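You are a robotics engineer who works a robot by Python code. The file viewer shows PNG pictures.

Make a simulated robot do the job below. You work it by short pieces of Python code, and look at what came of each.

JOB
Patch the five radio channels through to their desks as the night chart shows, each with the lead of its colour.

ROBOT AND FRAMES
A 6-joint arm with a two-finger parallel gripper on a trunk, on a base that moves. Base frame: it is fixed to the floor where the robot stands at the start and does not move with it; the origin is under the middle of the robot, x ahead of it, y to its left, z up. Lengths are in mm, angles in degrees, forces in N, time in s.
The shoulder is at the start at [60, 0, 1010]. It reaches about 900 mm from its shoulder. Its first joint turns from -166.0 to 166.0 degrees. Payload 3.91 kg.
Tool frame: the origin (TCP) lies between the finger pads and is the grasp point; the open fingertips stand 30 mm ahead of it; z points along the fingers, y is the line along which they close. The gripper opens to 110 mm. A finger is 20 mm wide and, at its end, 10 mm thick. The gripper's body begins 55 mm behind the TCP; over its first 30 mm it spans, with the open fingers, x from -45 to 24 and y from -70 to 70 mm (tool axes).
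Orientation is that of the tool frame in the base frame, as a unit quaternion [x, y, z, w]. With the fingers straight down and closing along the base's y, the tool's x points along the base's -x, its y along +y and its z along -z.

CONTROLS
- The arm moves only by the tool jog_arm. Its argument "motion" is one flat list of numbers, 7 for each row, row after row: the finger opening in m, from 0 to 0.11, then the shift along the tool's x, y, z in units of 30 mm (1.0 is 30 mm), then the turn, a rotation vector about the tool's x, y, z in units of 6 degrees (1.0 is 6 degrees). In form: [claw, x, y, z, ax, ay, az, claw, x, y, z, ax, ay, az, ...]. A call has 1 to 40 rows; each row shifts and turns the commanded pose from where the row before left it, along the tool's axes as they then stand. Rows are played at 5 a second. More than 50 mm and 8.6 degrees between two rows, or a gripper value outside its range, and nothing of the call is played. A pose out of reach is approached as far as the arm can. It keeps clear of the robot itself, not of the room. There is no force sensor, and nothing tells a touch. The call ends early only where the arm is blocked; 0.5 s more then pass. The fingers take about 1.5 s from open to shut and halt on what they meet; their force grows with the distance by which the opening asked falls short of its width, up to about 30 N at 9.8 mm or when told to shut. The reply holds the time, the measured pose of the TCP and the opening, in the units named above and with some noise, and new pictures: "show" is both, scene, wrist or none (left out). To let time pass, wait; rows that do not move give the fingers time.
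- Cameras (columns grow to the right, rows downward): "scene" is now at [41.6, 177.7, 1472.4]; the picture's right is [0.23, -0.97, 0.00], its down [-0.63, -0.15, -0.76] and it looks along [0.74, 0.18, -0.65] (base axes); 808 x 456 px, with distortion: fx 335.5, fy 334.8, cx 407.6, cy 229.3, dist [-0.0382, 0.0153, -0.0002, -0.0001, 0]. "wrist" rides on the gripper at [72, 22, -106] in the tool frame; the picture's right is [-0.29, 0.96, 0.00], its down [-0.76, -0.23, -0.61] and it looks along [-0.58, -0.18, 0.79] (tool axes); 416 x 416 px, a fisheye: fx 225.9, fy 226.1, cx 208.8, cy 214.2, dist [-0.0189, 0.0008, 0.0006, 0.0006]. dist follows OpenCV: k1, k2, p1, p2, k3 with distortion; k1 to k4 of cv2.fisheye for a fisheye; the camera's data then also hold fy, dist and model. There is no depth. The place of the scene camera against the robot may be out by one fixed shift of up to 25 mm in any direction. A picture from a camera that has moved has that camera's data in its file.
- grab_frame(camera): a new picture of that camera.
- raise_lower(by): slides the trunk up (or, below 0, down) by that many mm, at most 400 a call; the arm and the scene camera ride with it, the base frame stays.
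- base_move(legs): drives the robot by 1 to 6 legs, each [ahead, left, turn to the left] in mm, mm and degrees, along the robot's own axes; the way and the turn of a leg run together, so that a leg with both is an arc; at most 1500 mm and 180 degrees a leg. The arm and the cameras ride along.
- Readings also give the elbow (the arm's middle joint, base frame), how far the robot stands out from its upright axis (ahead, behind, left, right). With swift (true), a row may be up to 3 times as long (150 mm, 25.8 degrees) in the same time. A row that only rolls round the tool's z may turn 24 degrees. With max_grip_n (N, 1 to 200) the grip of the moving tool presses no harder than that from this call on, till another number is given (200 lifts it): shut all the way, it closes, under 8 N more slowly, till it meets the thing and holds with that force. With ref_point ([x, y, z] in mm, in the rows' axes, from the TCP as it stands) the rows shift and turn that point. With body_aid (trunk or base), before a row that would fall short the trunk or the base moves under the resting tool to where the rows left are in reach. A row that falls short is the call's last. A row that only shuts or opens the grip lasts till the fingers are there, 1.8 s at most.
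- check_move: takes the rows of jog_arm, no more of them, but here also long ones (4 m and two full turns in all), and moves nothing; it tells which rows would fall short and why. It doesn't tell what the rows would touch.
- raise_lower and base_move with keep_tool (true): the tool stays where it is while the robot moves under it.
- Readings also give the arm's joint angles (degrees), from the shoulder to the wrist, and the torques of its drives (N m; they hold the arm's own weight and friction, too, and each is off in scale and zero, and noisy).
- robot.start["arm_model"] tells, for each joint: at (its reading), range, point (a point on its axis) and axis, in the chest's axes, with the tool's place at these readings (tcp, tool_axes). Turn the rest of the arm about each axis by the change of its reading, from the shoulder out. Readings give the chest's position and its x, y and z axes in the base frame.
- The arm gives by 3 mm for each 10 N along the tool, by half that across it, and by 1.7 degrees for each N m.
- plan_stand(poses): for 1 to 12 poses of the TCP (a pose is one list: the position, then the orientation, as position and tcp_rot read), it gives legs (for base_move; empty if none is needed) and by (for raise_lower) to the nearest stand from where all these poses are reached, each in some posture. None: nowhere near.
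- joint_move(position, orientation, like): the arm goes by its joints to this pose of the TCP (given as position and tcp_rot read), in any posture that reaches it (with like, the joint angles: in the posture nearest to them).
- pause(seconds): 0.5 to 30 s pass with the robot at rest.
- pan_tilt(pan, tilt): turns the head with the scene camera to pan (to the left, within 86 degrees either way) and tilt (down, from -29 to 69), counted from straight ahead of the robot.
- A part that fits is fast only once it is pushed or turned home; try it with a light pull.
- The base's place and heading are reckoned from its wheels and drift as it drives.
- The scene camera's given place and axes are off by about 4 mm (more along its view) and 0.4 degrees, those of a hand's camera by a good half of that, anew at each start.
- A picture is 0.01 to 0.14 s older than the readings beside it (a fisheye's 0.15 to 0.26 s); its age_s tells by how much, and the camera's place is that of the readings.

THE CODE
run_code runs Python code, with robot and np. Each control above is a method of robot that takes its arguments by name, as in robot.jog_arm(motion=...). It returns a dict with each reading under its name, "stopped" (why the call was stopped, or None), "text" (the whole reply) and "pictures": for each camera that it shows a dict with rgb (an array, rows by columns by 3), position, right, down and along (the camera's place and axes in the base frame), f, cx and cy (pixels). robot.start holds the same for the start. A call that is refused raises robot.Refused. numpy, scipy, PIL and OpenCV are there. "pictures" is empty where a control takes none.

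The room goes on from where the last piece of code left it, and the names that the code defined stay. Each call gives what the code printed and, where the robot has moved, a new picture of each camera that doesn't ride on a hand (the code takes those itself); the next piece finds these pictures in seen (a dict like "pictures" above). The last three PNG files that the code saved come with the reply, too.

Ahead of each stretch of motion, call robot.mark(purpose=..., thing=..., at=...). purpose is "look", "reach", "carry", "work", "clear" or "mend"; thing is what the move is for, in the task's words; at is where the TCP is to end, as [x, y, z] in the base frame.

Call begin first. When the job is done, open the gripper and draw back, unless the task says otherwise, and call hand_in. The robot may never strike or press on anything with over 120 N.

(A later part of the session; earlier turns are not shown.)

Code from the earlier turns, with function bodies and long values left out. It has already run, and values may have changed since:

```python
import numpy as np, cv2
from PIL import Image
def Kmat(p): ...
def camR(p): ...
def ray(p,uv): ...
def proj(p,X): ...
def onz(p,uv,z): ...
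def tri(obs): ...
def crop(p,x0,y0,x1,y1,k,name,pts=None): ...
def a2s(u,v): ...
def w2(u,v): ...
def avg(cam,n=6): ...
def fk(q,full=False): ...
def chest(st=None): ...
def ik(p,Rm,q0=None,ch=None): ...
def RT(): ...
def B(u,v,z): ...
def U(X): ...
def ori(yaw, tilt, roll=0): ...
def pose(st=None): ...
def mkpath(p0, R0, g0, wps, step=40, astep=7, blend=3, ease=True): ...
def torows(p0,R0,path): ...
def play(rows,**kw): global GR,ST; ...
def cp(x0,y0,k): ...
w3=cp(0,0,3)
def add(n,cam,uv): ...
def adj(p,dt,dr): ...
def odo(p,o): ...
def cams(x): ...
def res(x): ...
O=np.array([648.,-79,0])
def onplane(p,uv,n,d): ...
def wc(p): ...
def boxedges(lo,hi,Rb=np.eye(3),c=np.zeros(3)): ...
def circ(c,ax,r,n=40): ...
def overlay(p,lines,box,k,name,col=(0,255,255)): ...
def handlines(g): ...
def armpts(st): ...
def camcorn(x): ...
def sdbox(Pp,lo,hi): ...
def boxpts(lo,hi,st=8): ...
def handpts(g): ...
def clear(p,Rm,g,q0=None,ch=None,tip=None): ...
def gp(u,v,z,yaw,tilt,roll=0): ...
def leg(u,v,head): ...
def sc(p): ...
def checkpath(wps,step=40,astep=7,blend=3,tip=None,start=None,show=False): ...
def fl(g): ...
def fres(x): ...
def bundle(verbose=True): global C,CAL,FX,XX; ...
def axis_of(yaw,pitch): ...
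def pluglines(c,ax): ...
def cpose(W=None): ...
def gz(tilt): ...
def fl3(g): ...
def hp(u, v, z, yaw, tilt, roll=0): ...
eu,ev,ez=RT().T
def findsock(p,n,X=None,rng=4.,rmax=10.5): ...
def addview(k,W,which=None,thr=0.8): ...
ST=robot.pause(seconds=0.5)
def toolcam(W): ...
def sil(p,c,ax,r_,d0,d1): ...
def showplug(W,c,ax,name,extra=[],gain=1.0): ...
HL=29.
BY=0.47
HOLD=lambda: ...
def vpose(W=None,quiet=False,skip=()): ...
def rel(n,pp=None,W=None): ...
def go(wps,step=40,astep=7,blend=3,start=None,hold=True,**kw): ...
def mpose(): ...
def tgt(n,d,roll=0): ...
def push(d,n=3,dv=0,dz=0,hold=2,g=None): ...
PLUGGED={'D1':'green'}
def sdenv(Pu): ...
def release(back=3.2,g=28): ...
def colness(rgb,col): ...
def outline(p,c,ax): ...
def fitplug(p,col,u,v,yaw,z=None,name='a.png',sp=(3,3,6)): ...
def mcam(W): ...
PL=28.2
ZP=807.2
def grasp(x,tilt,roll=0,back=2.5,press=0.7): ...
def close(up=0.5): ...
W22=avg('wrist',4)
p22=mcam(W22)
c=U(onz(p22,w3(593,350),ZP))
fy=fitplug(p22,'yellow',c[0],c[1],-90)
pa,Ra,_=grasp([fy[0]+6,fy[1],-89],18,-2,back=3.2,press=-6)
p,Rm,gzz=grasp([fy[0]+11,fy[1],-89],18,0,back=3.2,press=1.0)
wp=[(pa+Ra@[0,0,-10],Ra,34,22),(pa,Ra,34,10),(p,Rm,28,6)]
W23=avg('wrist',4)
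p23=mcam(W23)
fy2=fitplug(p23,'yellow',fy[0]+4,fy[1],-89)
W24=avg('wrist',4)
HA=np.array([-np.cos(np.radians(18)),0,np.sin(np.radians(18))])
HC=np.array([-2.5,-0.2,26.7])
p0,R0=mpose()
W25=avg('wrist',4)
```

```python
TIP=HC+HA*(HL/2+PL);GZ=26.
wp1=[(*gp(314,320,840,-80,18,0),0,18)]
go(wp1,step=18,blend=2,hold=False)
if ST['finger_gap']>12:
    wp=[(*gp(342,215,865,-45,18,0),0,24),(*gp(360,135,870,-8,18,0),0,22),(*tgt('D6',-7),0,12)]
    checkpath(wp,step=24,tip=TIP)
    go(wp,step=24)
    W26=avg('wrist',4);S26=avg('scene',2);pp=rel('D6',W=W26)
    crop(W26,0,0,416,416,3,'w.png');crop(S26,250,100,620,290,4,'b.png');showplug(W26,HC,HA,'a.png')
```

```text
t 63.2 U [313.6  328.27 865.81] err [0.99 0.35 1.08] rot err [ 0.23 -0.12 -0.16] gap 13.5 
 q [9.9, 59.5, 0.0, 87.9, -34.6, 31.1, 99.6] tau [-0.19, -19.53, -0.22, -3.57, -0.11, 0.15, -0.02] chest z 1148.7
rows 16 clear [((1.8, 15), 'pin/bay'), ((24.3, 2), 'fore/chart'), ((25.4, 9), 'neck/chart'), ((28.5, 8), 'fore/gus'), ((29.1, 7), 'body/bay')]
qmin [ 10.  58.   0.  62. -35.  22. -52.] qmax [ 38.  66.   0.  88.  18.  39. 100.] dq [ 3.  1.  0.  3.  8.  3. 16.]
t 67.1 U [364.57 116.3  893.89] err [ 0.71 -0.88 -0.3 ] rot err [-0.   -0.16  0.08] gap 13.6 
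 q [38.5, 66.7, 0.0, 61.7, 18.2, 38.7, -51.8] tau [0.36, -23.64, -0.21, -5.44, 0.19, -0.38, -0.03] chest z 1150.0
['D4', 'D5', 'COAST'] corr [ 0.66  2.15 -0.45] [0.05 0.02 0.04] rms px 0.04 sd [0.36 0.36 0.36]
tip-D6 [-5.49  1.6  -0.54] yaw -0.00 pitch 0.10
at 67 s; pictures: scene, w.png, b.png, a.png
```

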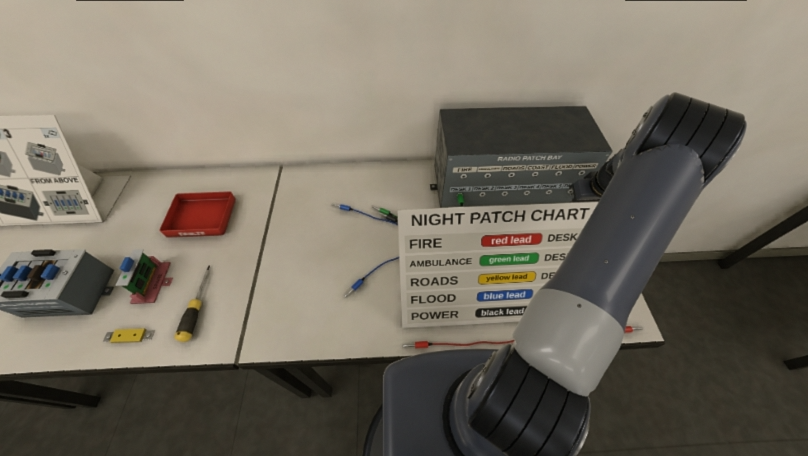

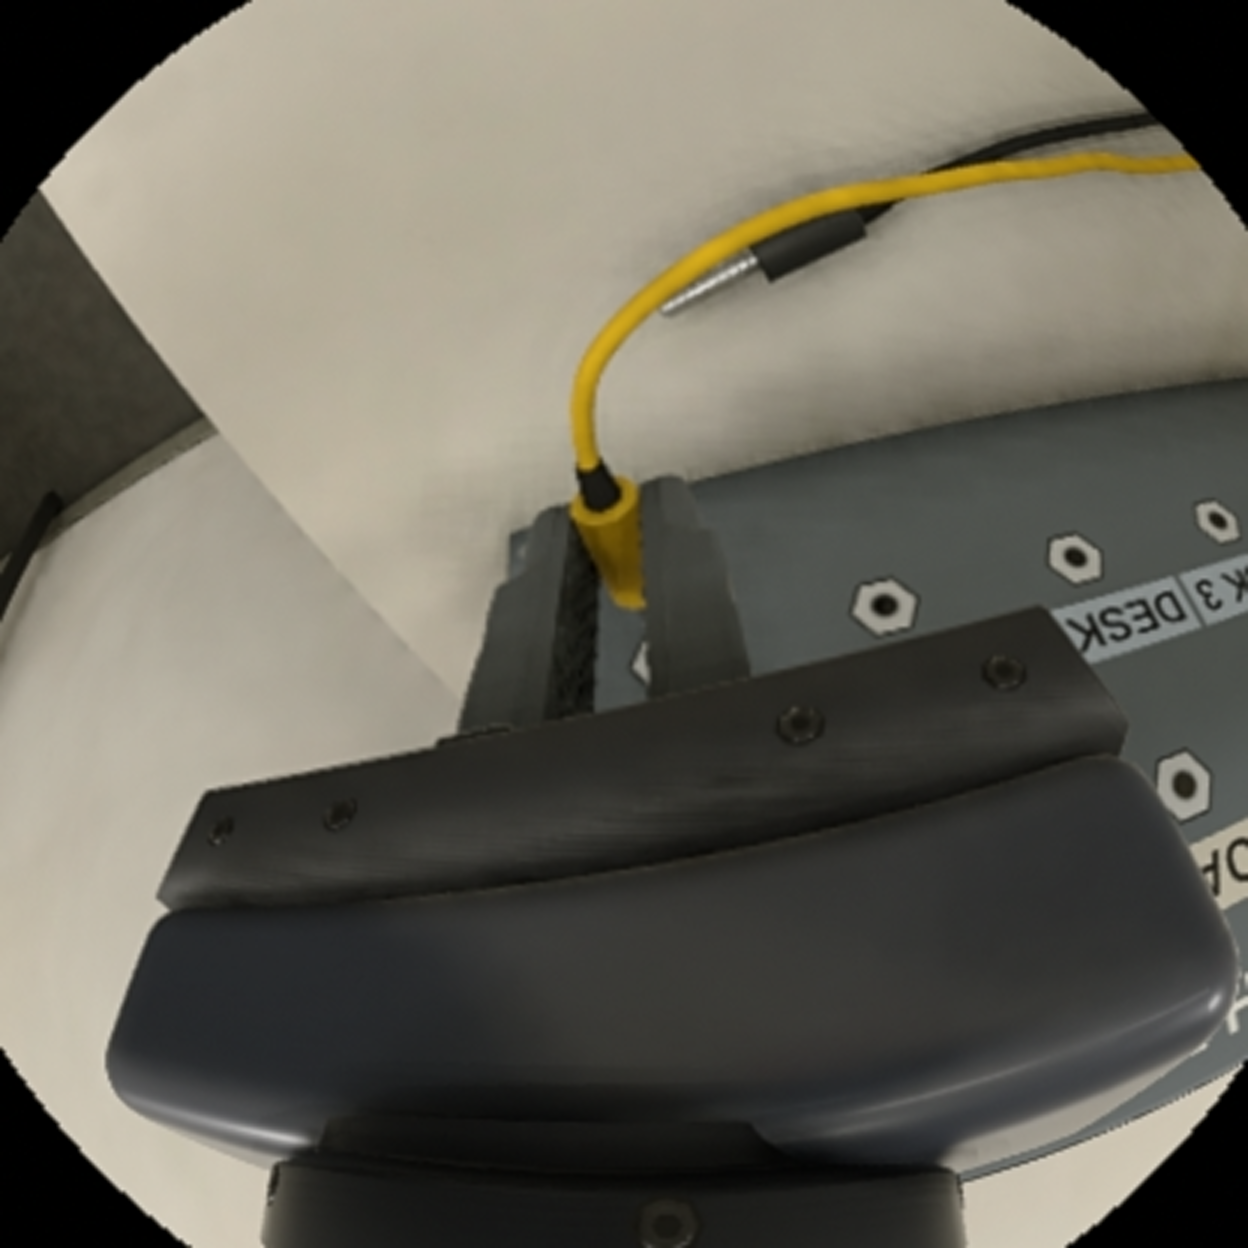

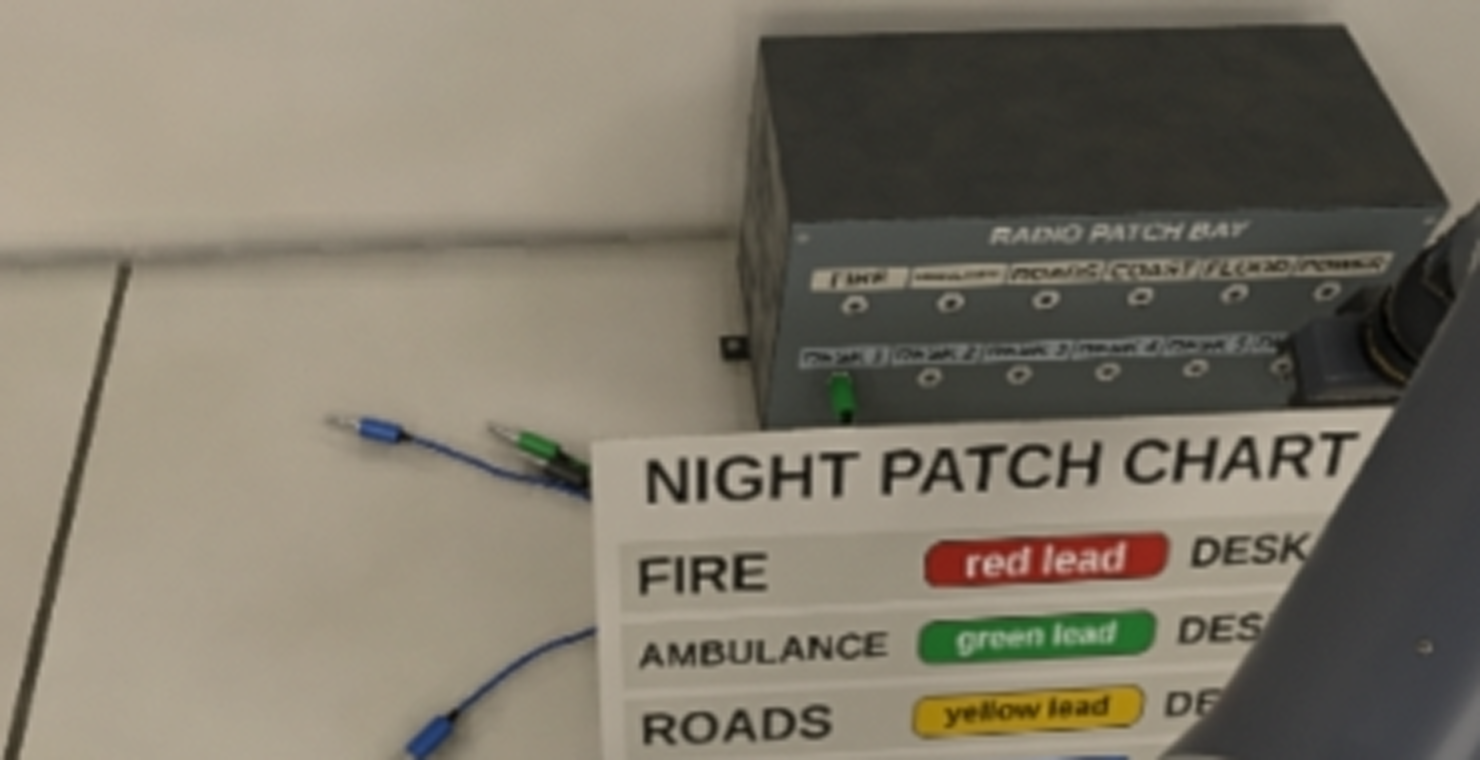

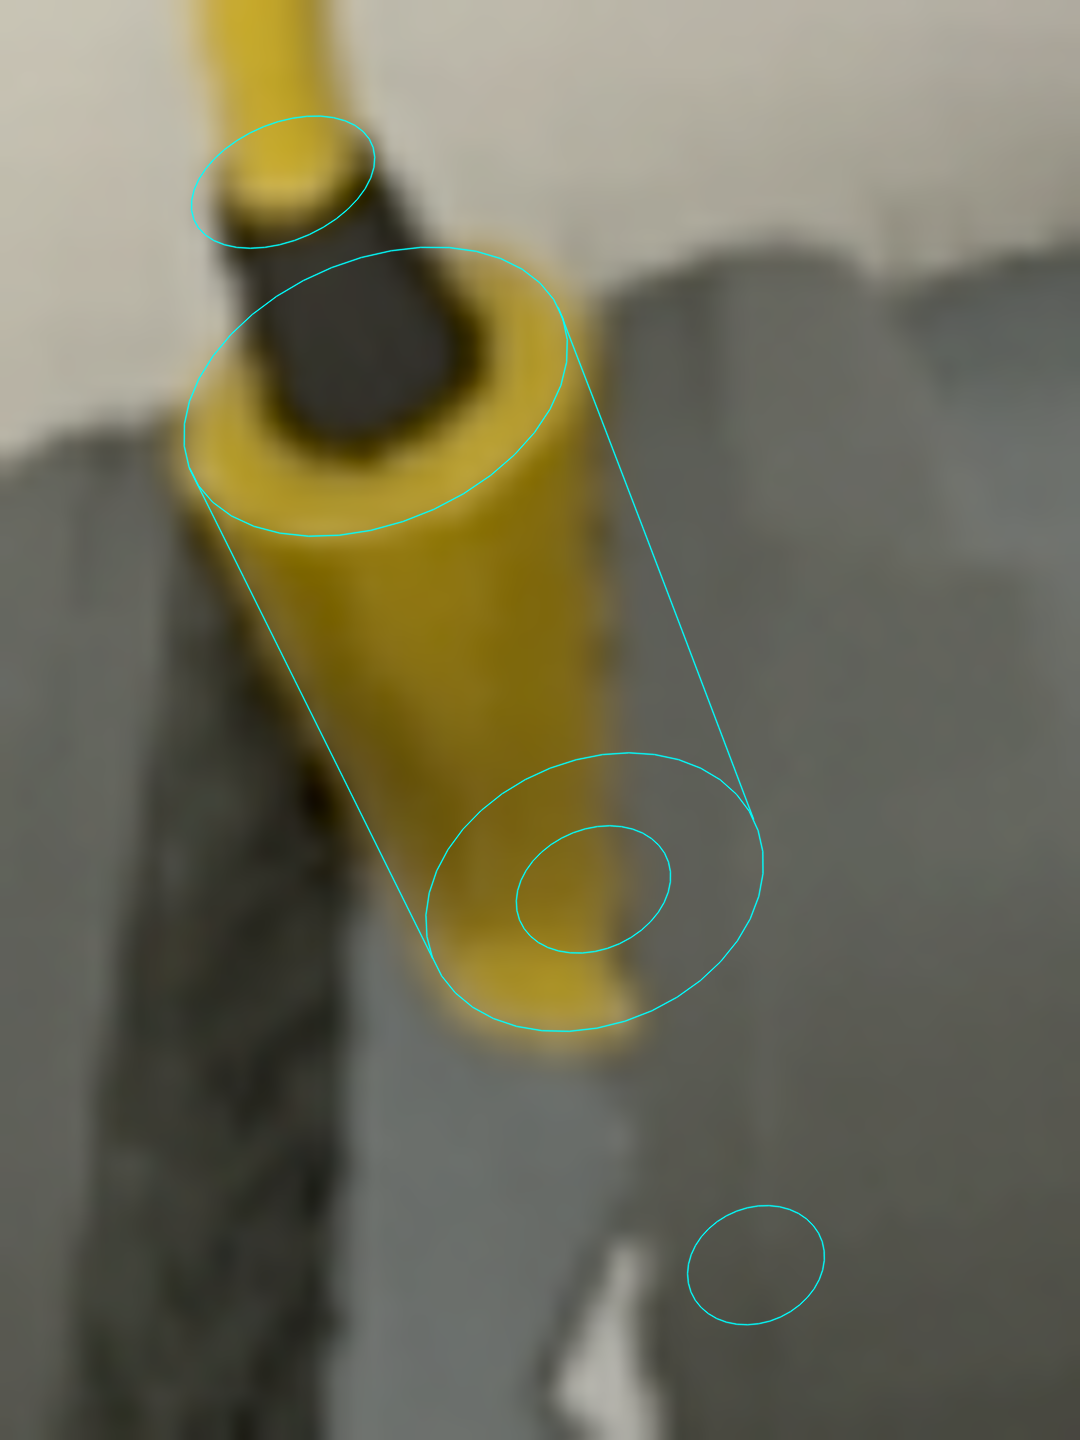

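```python
def enter(n,pp,d=6.,roll=0):
    p,Rm=tgt(n,-2.5,roll);p=p+ev*0.35;p2=p+axis_of(BY,0)*(d+2.5)
    go([(p,Rm,0,4),(p2,Rm,0,3)],blend=1,start=pp)
    W=avg('wrist',4);q=rel(n,W=W);return W,q
robot.mark(purpose='work',thing='yellow lead plug into DESK 6',at=list(tgt('D6',28)[0]))
W27,pp=enter('D6',pp)
showplug(W27,HC,HA,'a.png')
```

```text
t 69.2 U [375.83 114.72 895.1 ] err [-1.02 -2.92  0.9 ] rot err [0.09 0.02 0.16] gap 13.6 
 q [37.9, 67.7, 0.0, 59.1, 17.2, 40.1, -50.0] tau [-0.72, -24.24, -0.1, -5.98, 0.29, -0.15, -0.1] chest z 1150.0
['D4', 'D5'] corr [-0.3   3.38 -1.24] [ 0.02  0.02 -0.  ] rms px 0.02 sd [0.47 0.47 0.46]
tip-D6 [5.16 0.2  0.6 ] yaw -0.21 pitch -0.01
at 69 s; pictures: scene, a.png
```

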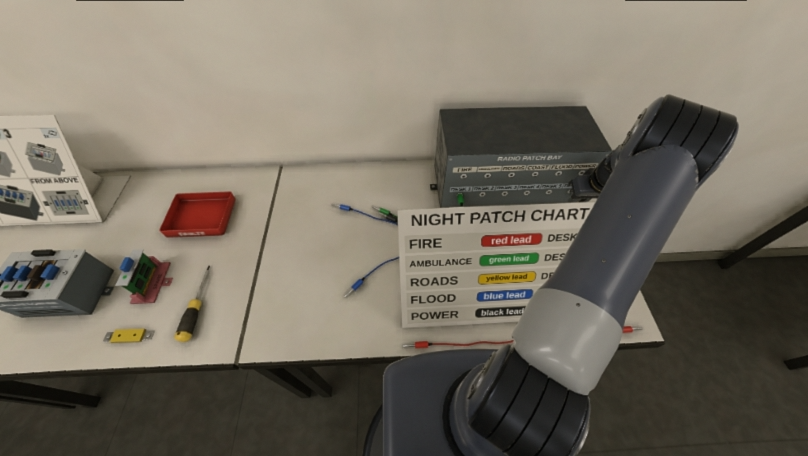

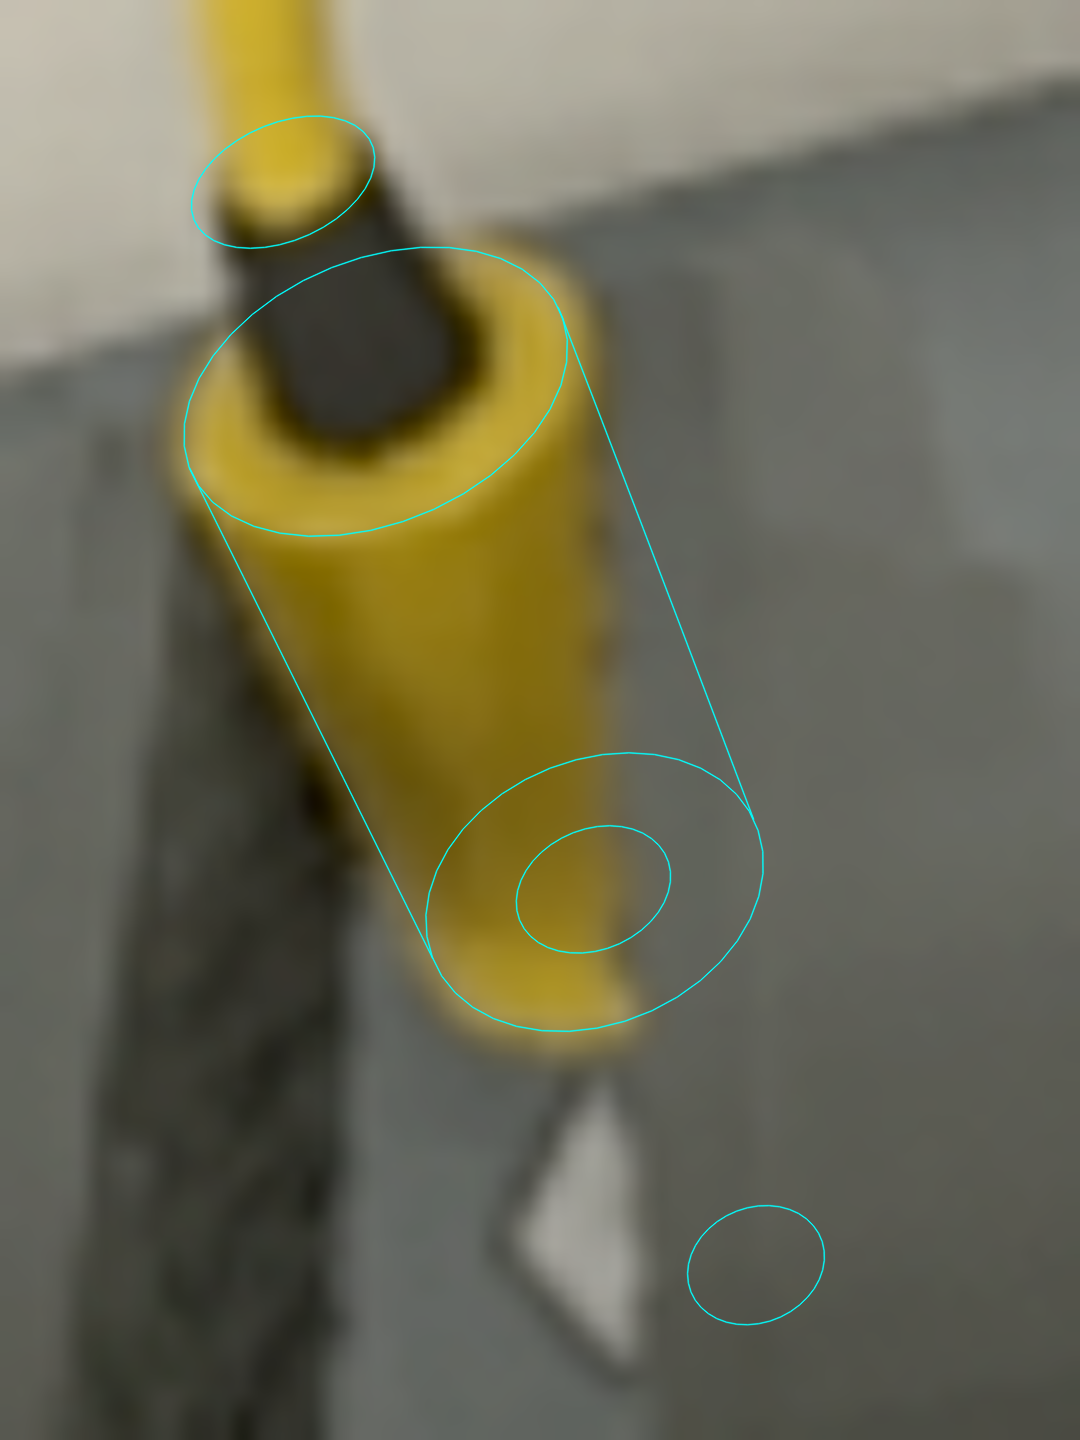

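```python
push(32,n=7,dz=-0.3)
W28=avg('wrist',4);pp=rel('D6',W=W28)
showplug(W28,HC,HA,'a.png')
```

```text
t 71.4 gap 13.5 tau [-8.44, -28.24, -0.01, -14.53, 1.92, -2.9, 0.38]
['D4', 'D5'] corr [1.   2.8  1.08] [-0.    0.02  0.04] rms px 0.03 sd [0.4  0.4  0.43]
tip-D6 [27.82  0.42  0.12] yaw 0.10 pitch -0.14
at 71 s; pictures: scene, a.png
```

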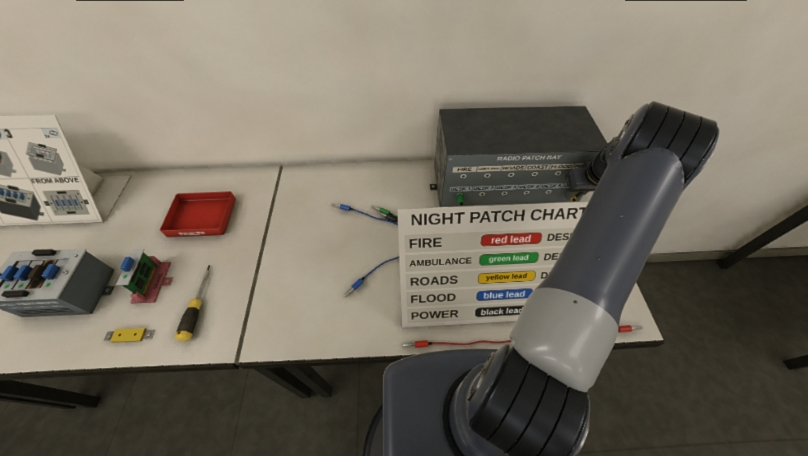

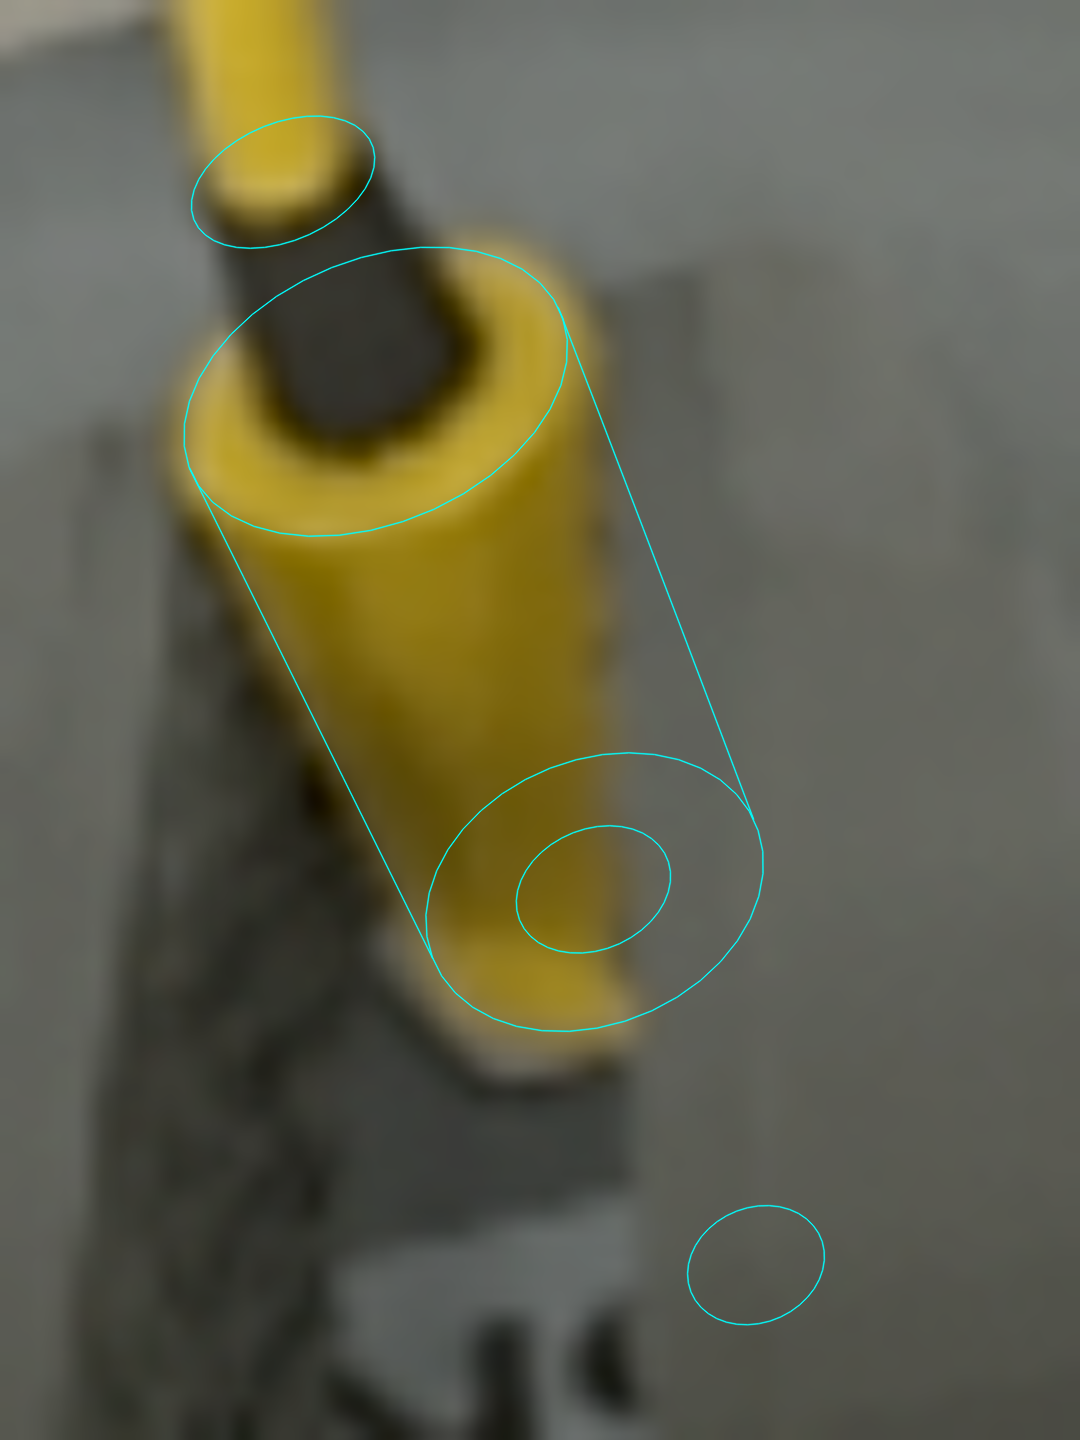

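```python
push(-12.5,n=3)
W29=avg('wrist',4);pp=rel('D6',W=W29)
crop(W29,0,0,416,416,3,'w.png')
p26=wc(W26);print([U(onz(p26,w3(*q),ZP)) for q in[(665,312),(810,245),(885,207)]])
```

```text
t 72.7 gap 13.5 tau [1.0, -23.29, -0.25, -3.76, -0.07, 0.72, -0.12]
['D4', 'D5'] corr [1.02 2.95 0.94] [-0.    0.02  0.03] rms px 0.02 sd [0.4  0.39 0.42]
tip-D6 [27.79  0.32  0.13] yaw -0.08 pitch 0.11
[array([355.48, 139.97, 807.2 ]), array([344.75, 182.33, 807.2 ]), array([336.68, 204.75, 807.2 ])]
at 73 s; pictures: scene, w.png
```

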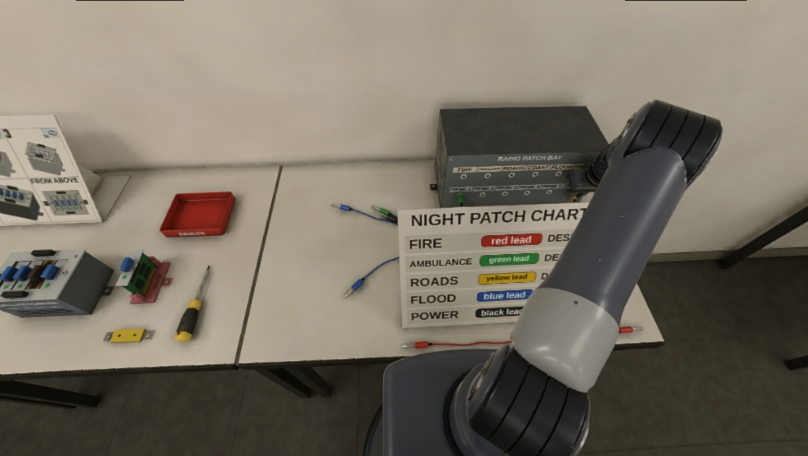

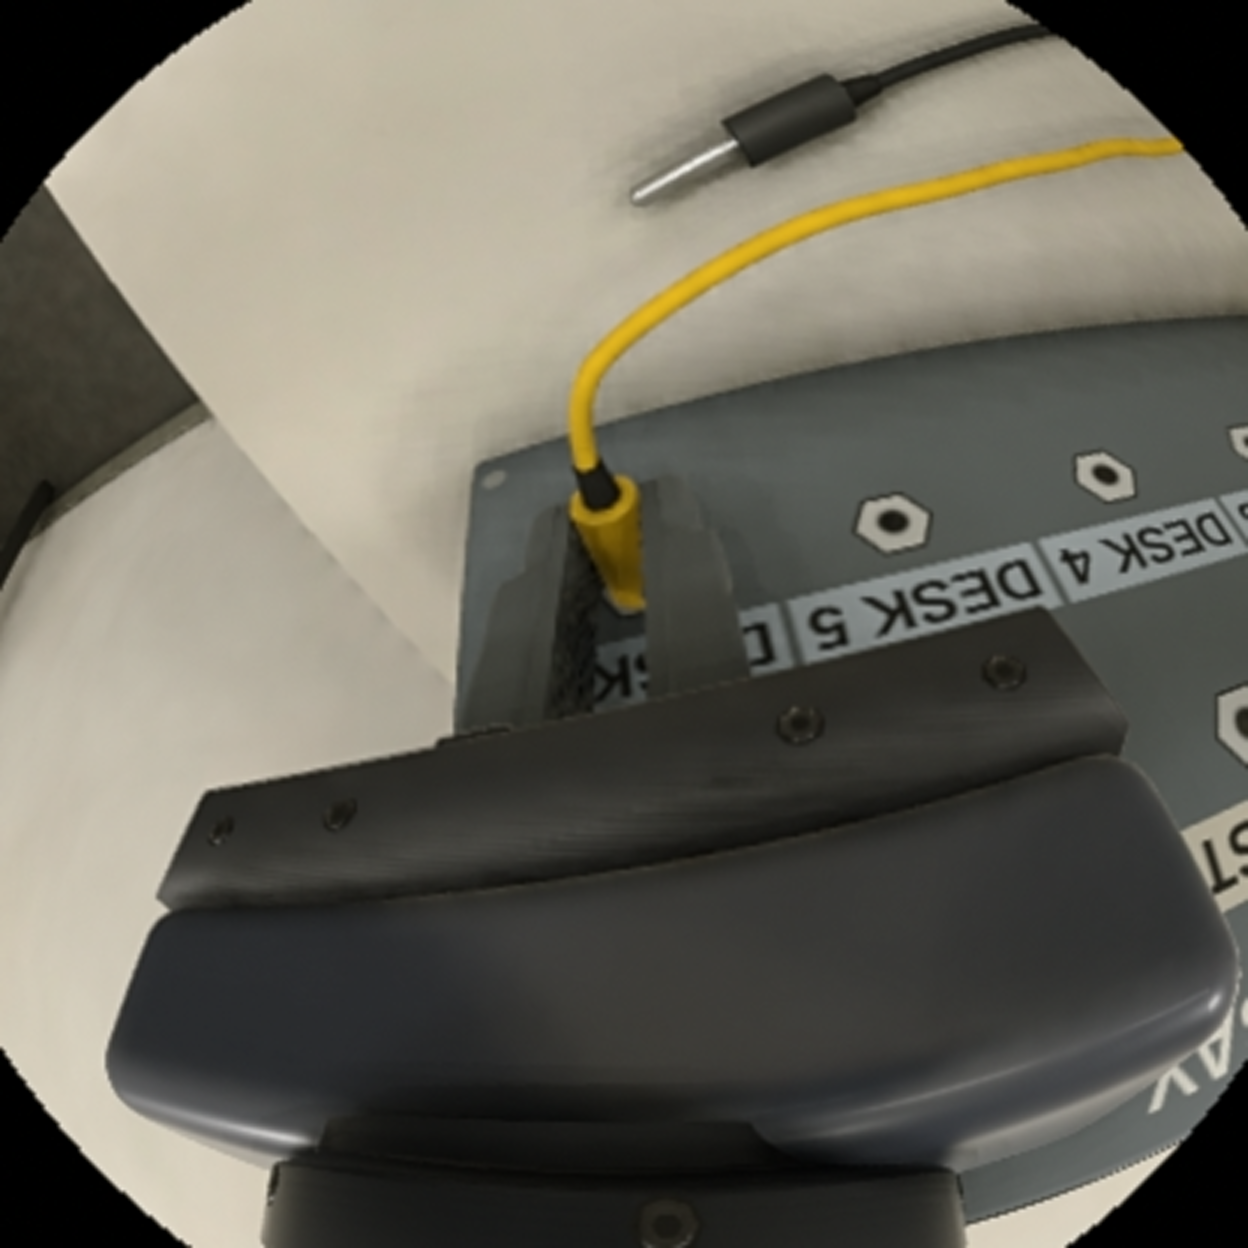

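```python
PLUGGED['D6']='yellow'
p0,R0=pp
wp=[(p0-R0[:,2]*28,R0,28,16),(*gp(372,140,945,0,10),28,26),(*gp(362,270,1000,0,2),28),(*gp(358,420,1000,0,0),28)]
GR=28;checkpath(wp,step=38);GR=0
robot.mark(purpose='clear',thing='yellow lead plug in DESK 6',at=list(wp[0][0]))
release(back=2.5)
robot.mark(purpose='look',thing='leads dragged together behind the chart',at=list(wp[-1][0]))
go(wp,step=38)
W30=avg('wrist',6);crop(W30,0,0,416,208,4,'w.png');crop(W30,190,0,416,160,8,'a.png')
```

```text
rows 15 clear [((2.3, 0), 'body/bay'), ((3.8, 0), 'fing/D6'), ((8.2, 0), 'fing/bay'), ((24.6, 0), 'neck/bay'), ((26.2, 5), 'cam/chart')]
qmin [  5.  44.   0.  54.  -0.  42. -48.] qmax [37. 70.  0. 77. 16. 59. -5.] dq [4. 3. 0. 3. 3. 3. 4.]
t 77.5 U [ 356.29  421.57 1024.07] err [-1.71  1.57 -1.93] rot err [ 0.39 -0.28 -0.1 ] gap 27.8 
 q [5.4, 44.1, 0.0, 77.6, -0.3, 58.0, -5.2] tau [0.16, -17.78, -0.01, -5.36, 0.06, -0.07, -0.05] chest z 1149.0
at 78 s; pictures: scene, w.png, a.png
```

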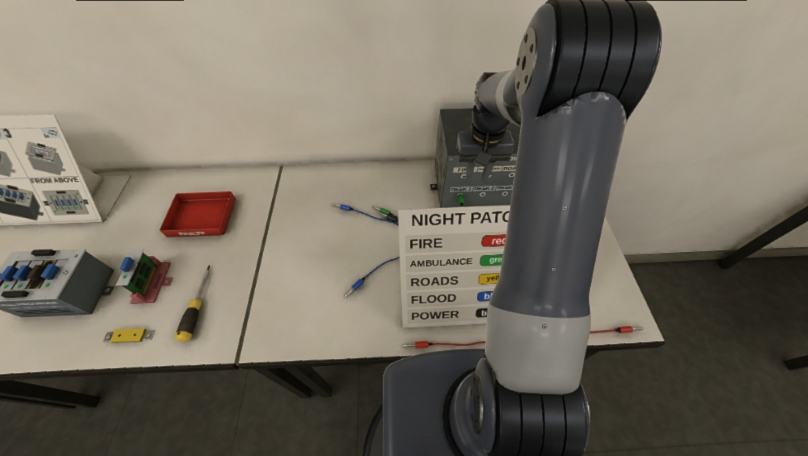

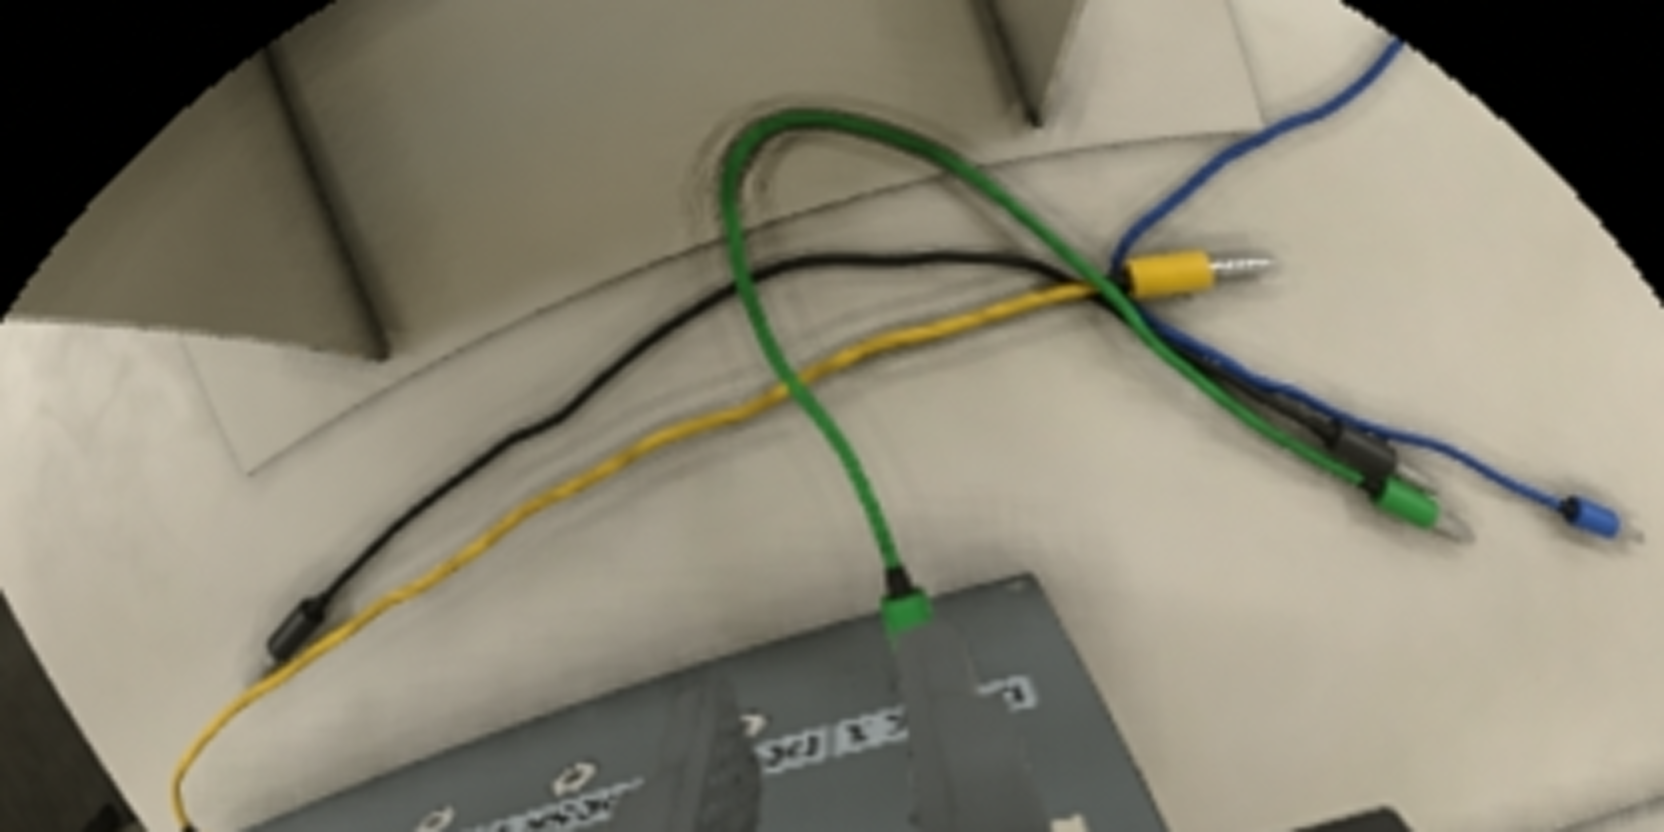

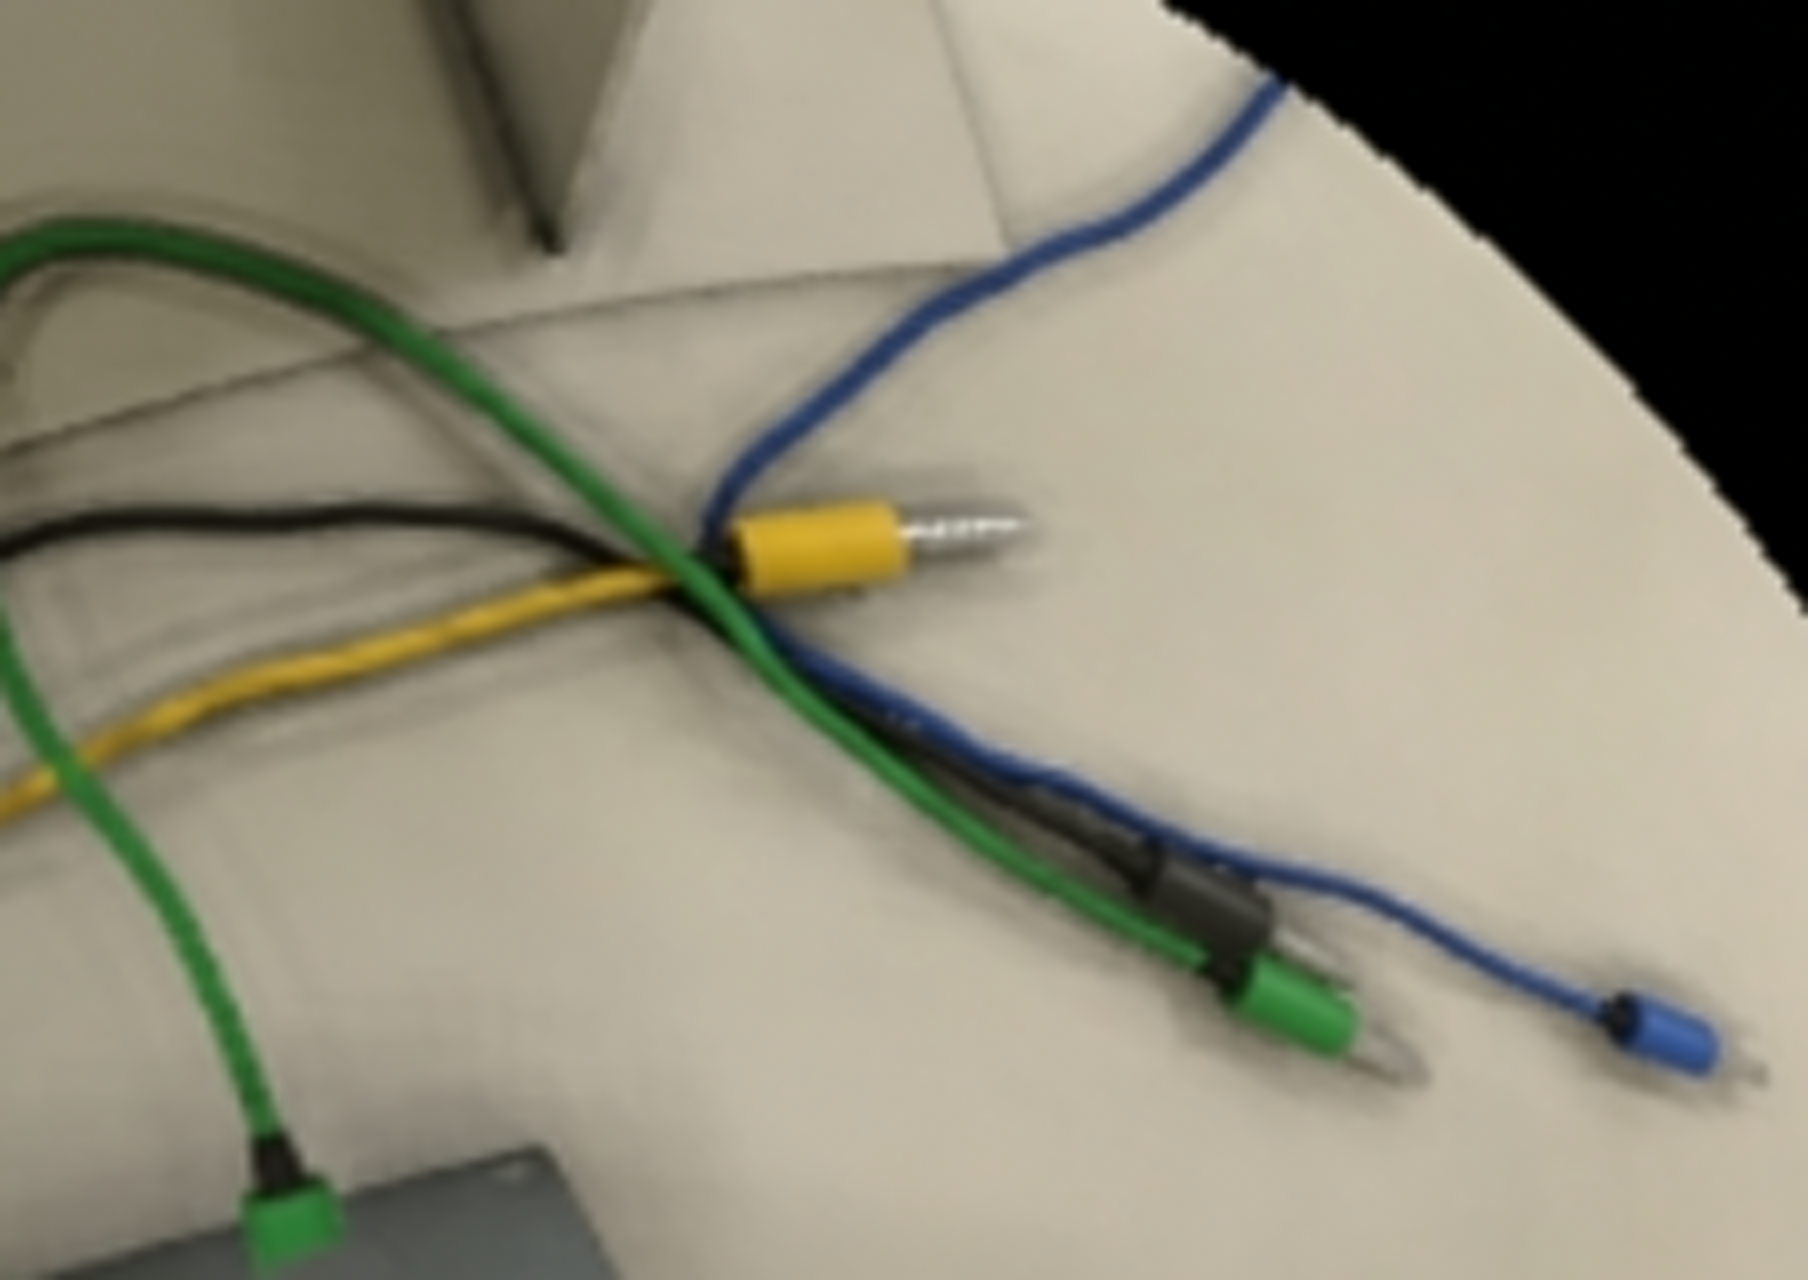

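```python
p30=mcam(W30)
def topview(p,box=(100,520,60,860),z=None,k=2,name='a.png',pts=[]):
    z=ZP if z is None else z
    u0,u1,v0,v1=box;Ug,Vg=np.meshgrid(np.arange(u1,u0,-1/k),np.arange(v1,v0,-1/k),indexing='ij')
    X=O+np.c_[Ug.ravel(),Vg.ravel(),np.full(Ug.size,z)]@RT().T
    uv=proj(p,X).reshape(*Ug.shape,2).astype(np.float32)
    im=np.ascontiguousarray(cv2.remap(p['rgb'],uv[...,0],uv[...,1],cv2.INTER_CUBIC))
    st=50 if k<4 else 20
    for u in range(int(np.ceil(u0/st))*st,u1,st):
        y=int((u1-u)*k);cv2.line(im,(0,y),(14,y),(255,0,255),1);cv2.putText(im,str(u),(16,y+5),0,.55,(255,0,255),1)
        for v in range(int(np.ceil(v0/st))*st,v1,st): cv2.circle(im,(int((v1-v)*k),y),1,(255,0,255),-1)
    for v in range(int(np.ceil(v0/st))*st,v1,st):
        x_=int((v1-v)*k);cv2.line(im,(x_,0),(x_,14),(255,0,255),1);cv2.putText(im,str(v),(x_-15,30),0,.55,(255,0,255),1)
    Image.fromarray(im).save(name)
topview(p30,(150,480,60,860),z=805,name='a.png')
topview(p30,(250,460,480,800),z=806,k=5,name='b.png')
topview(wc(W29),(290,420,90,300),z=806,k=6,name='c.png')
```

```text
at 78 s; pictures: a.png, b.png, c.png
```

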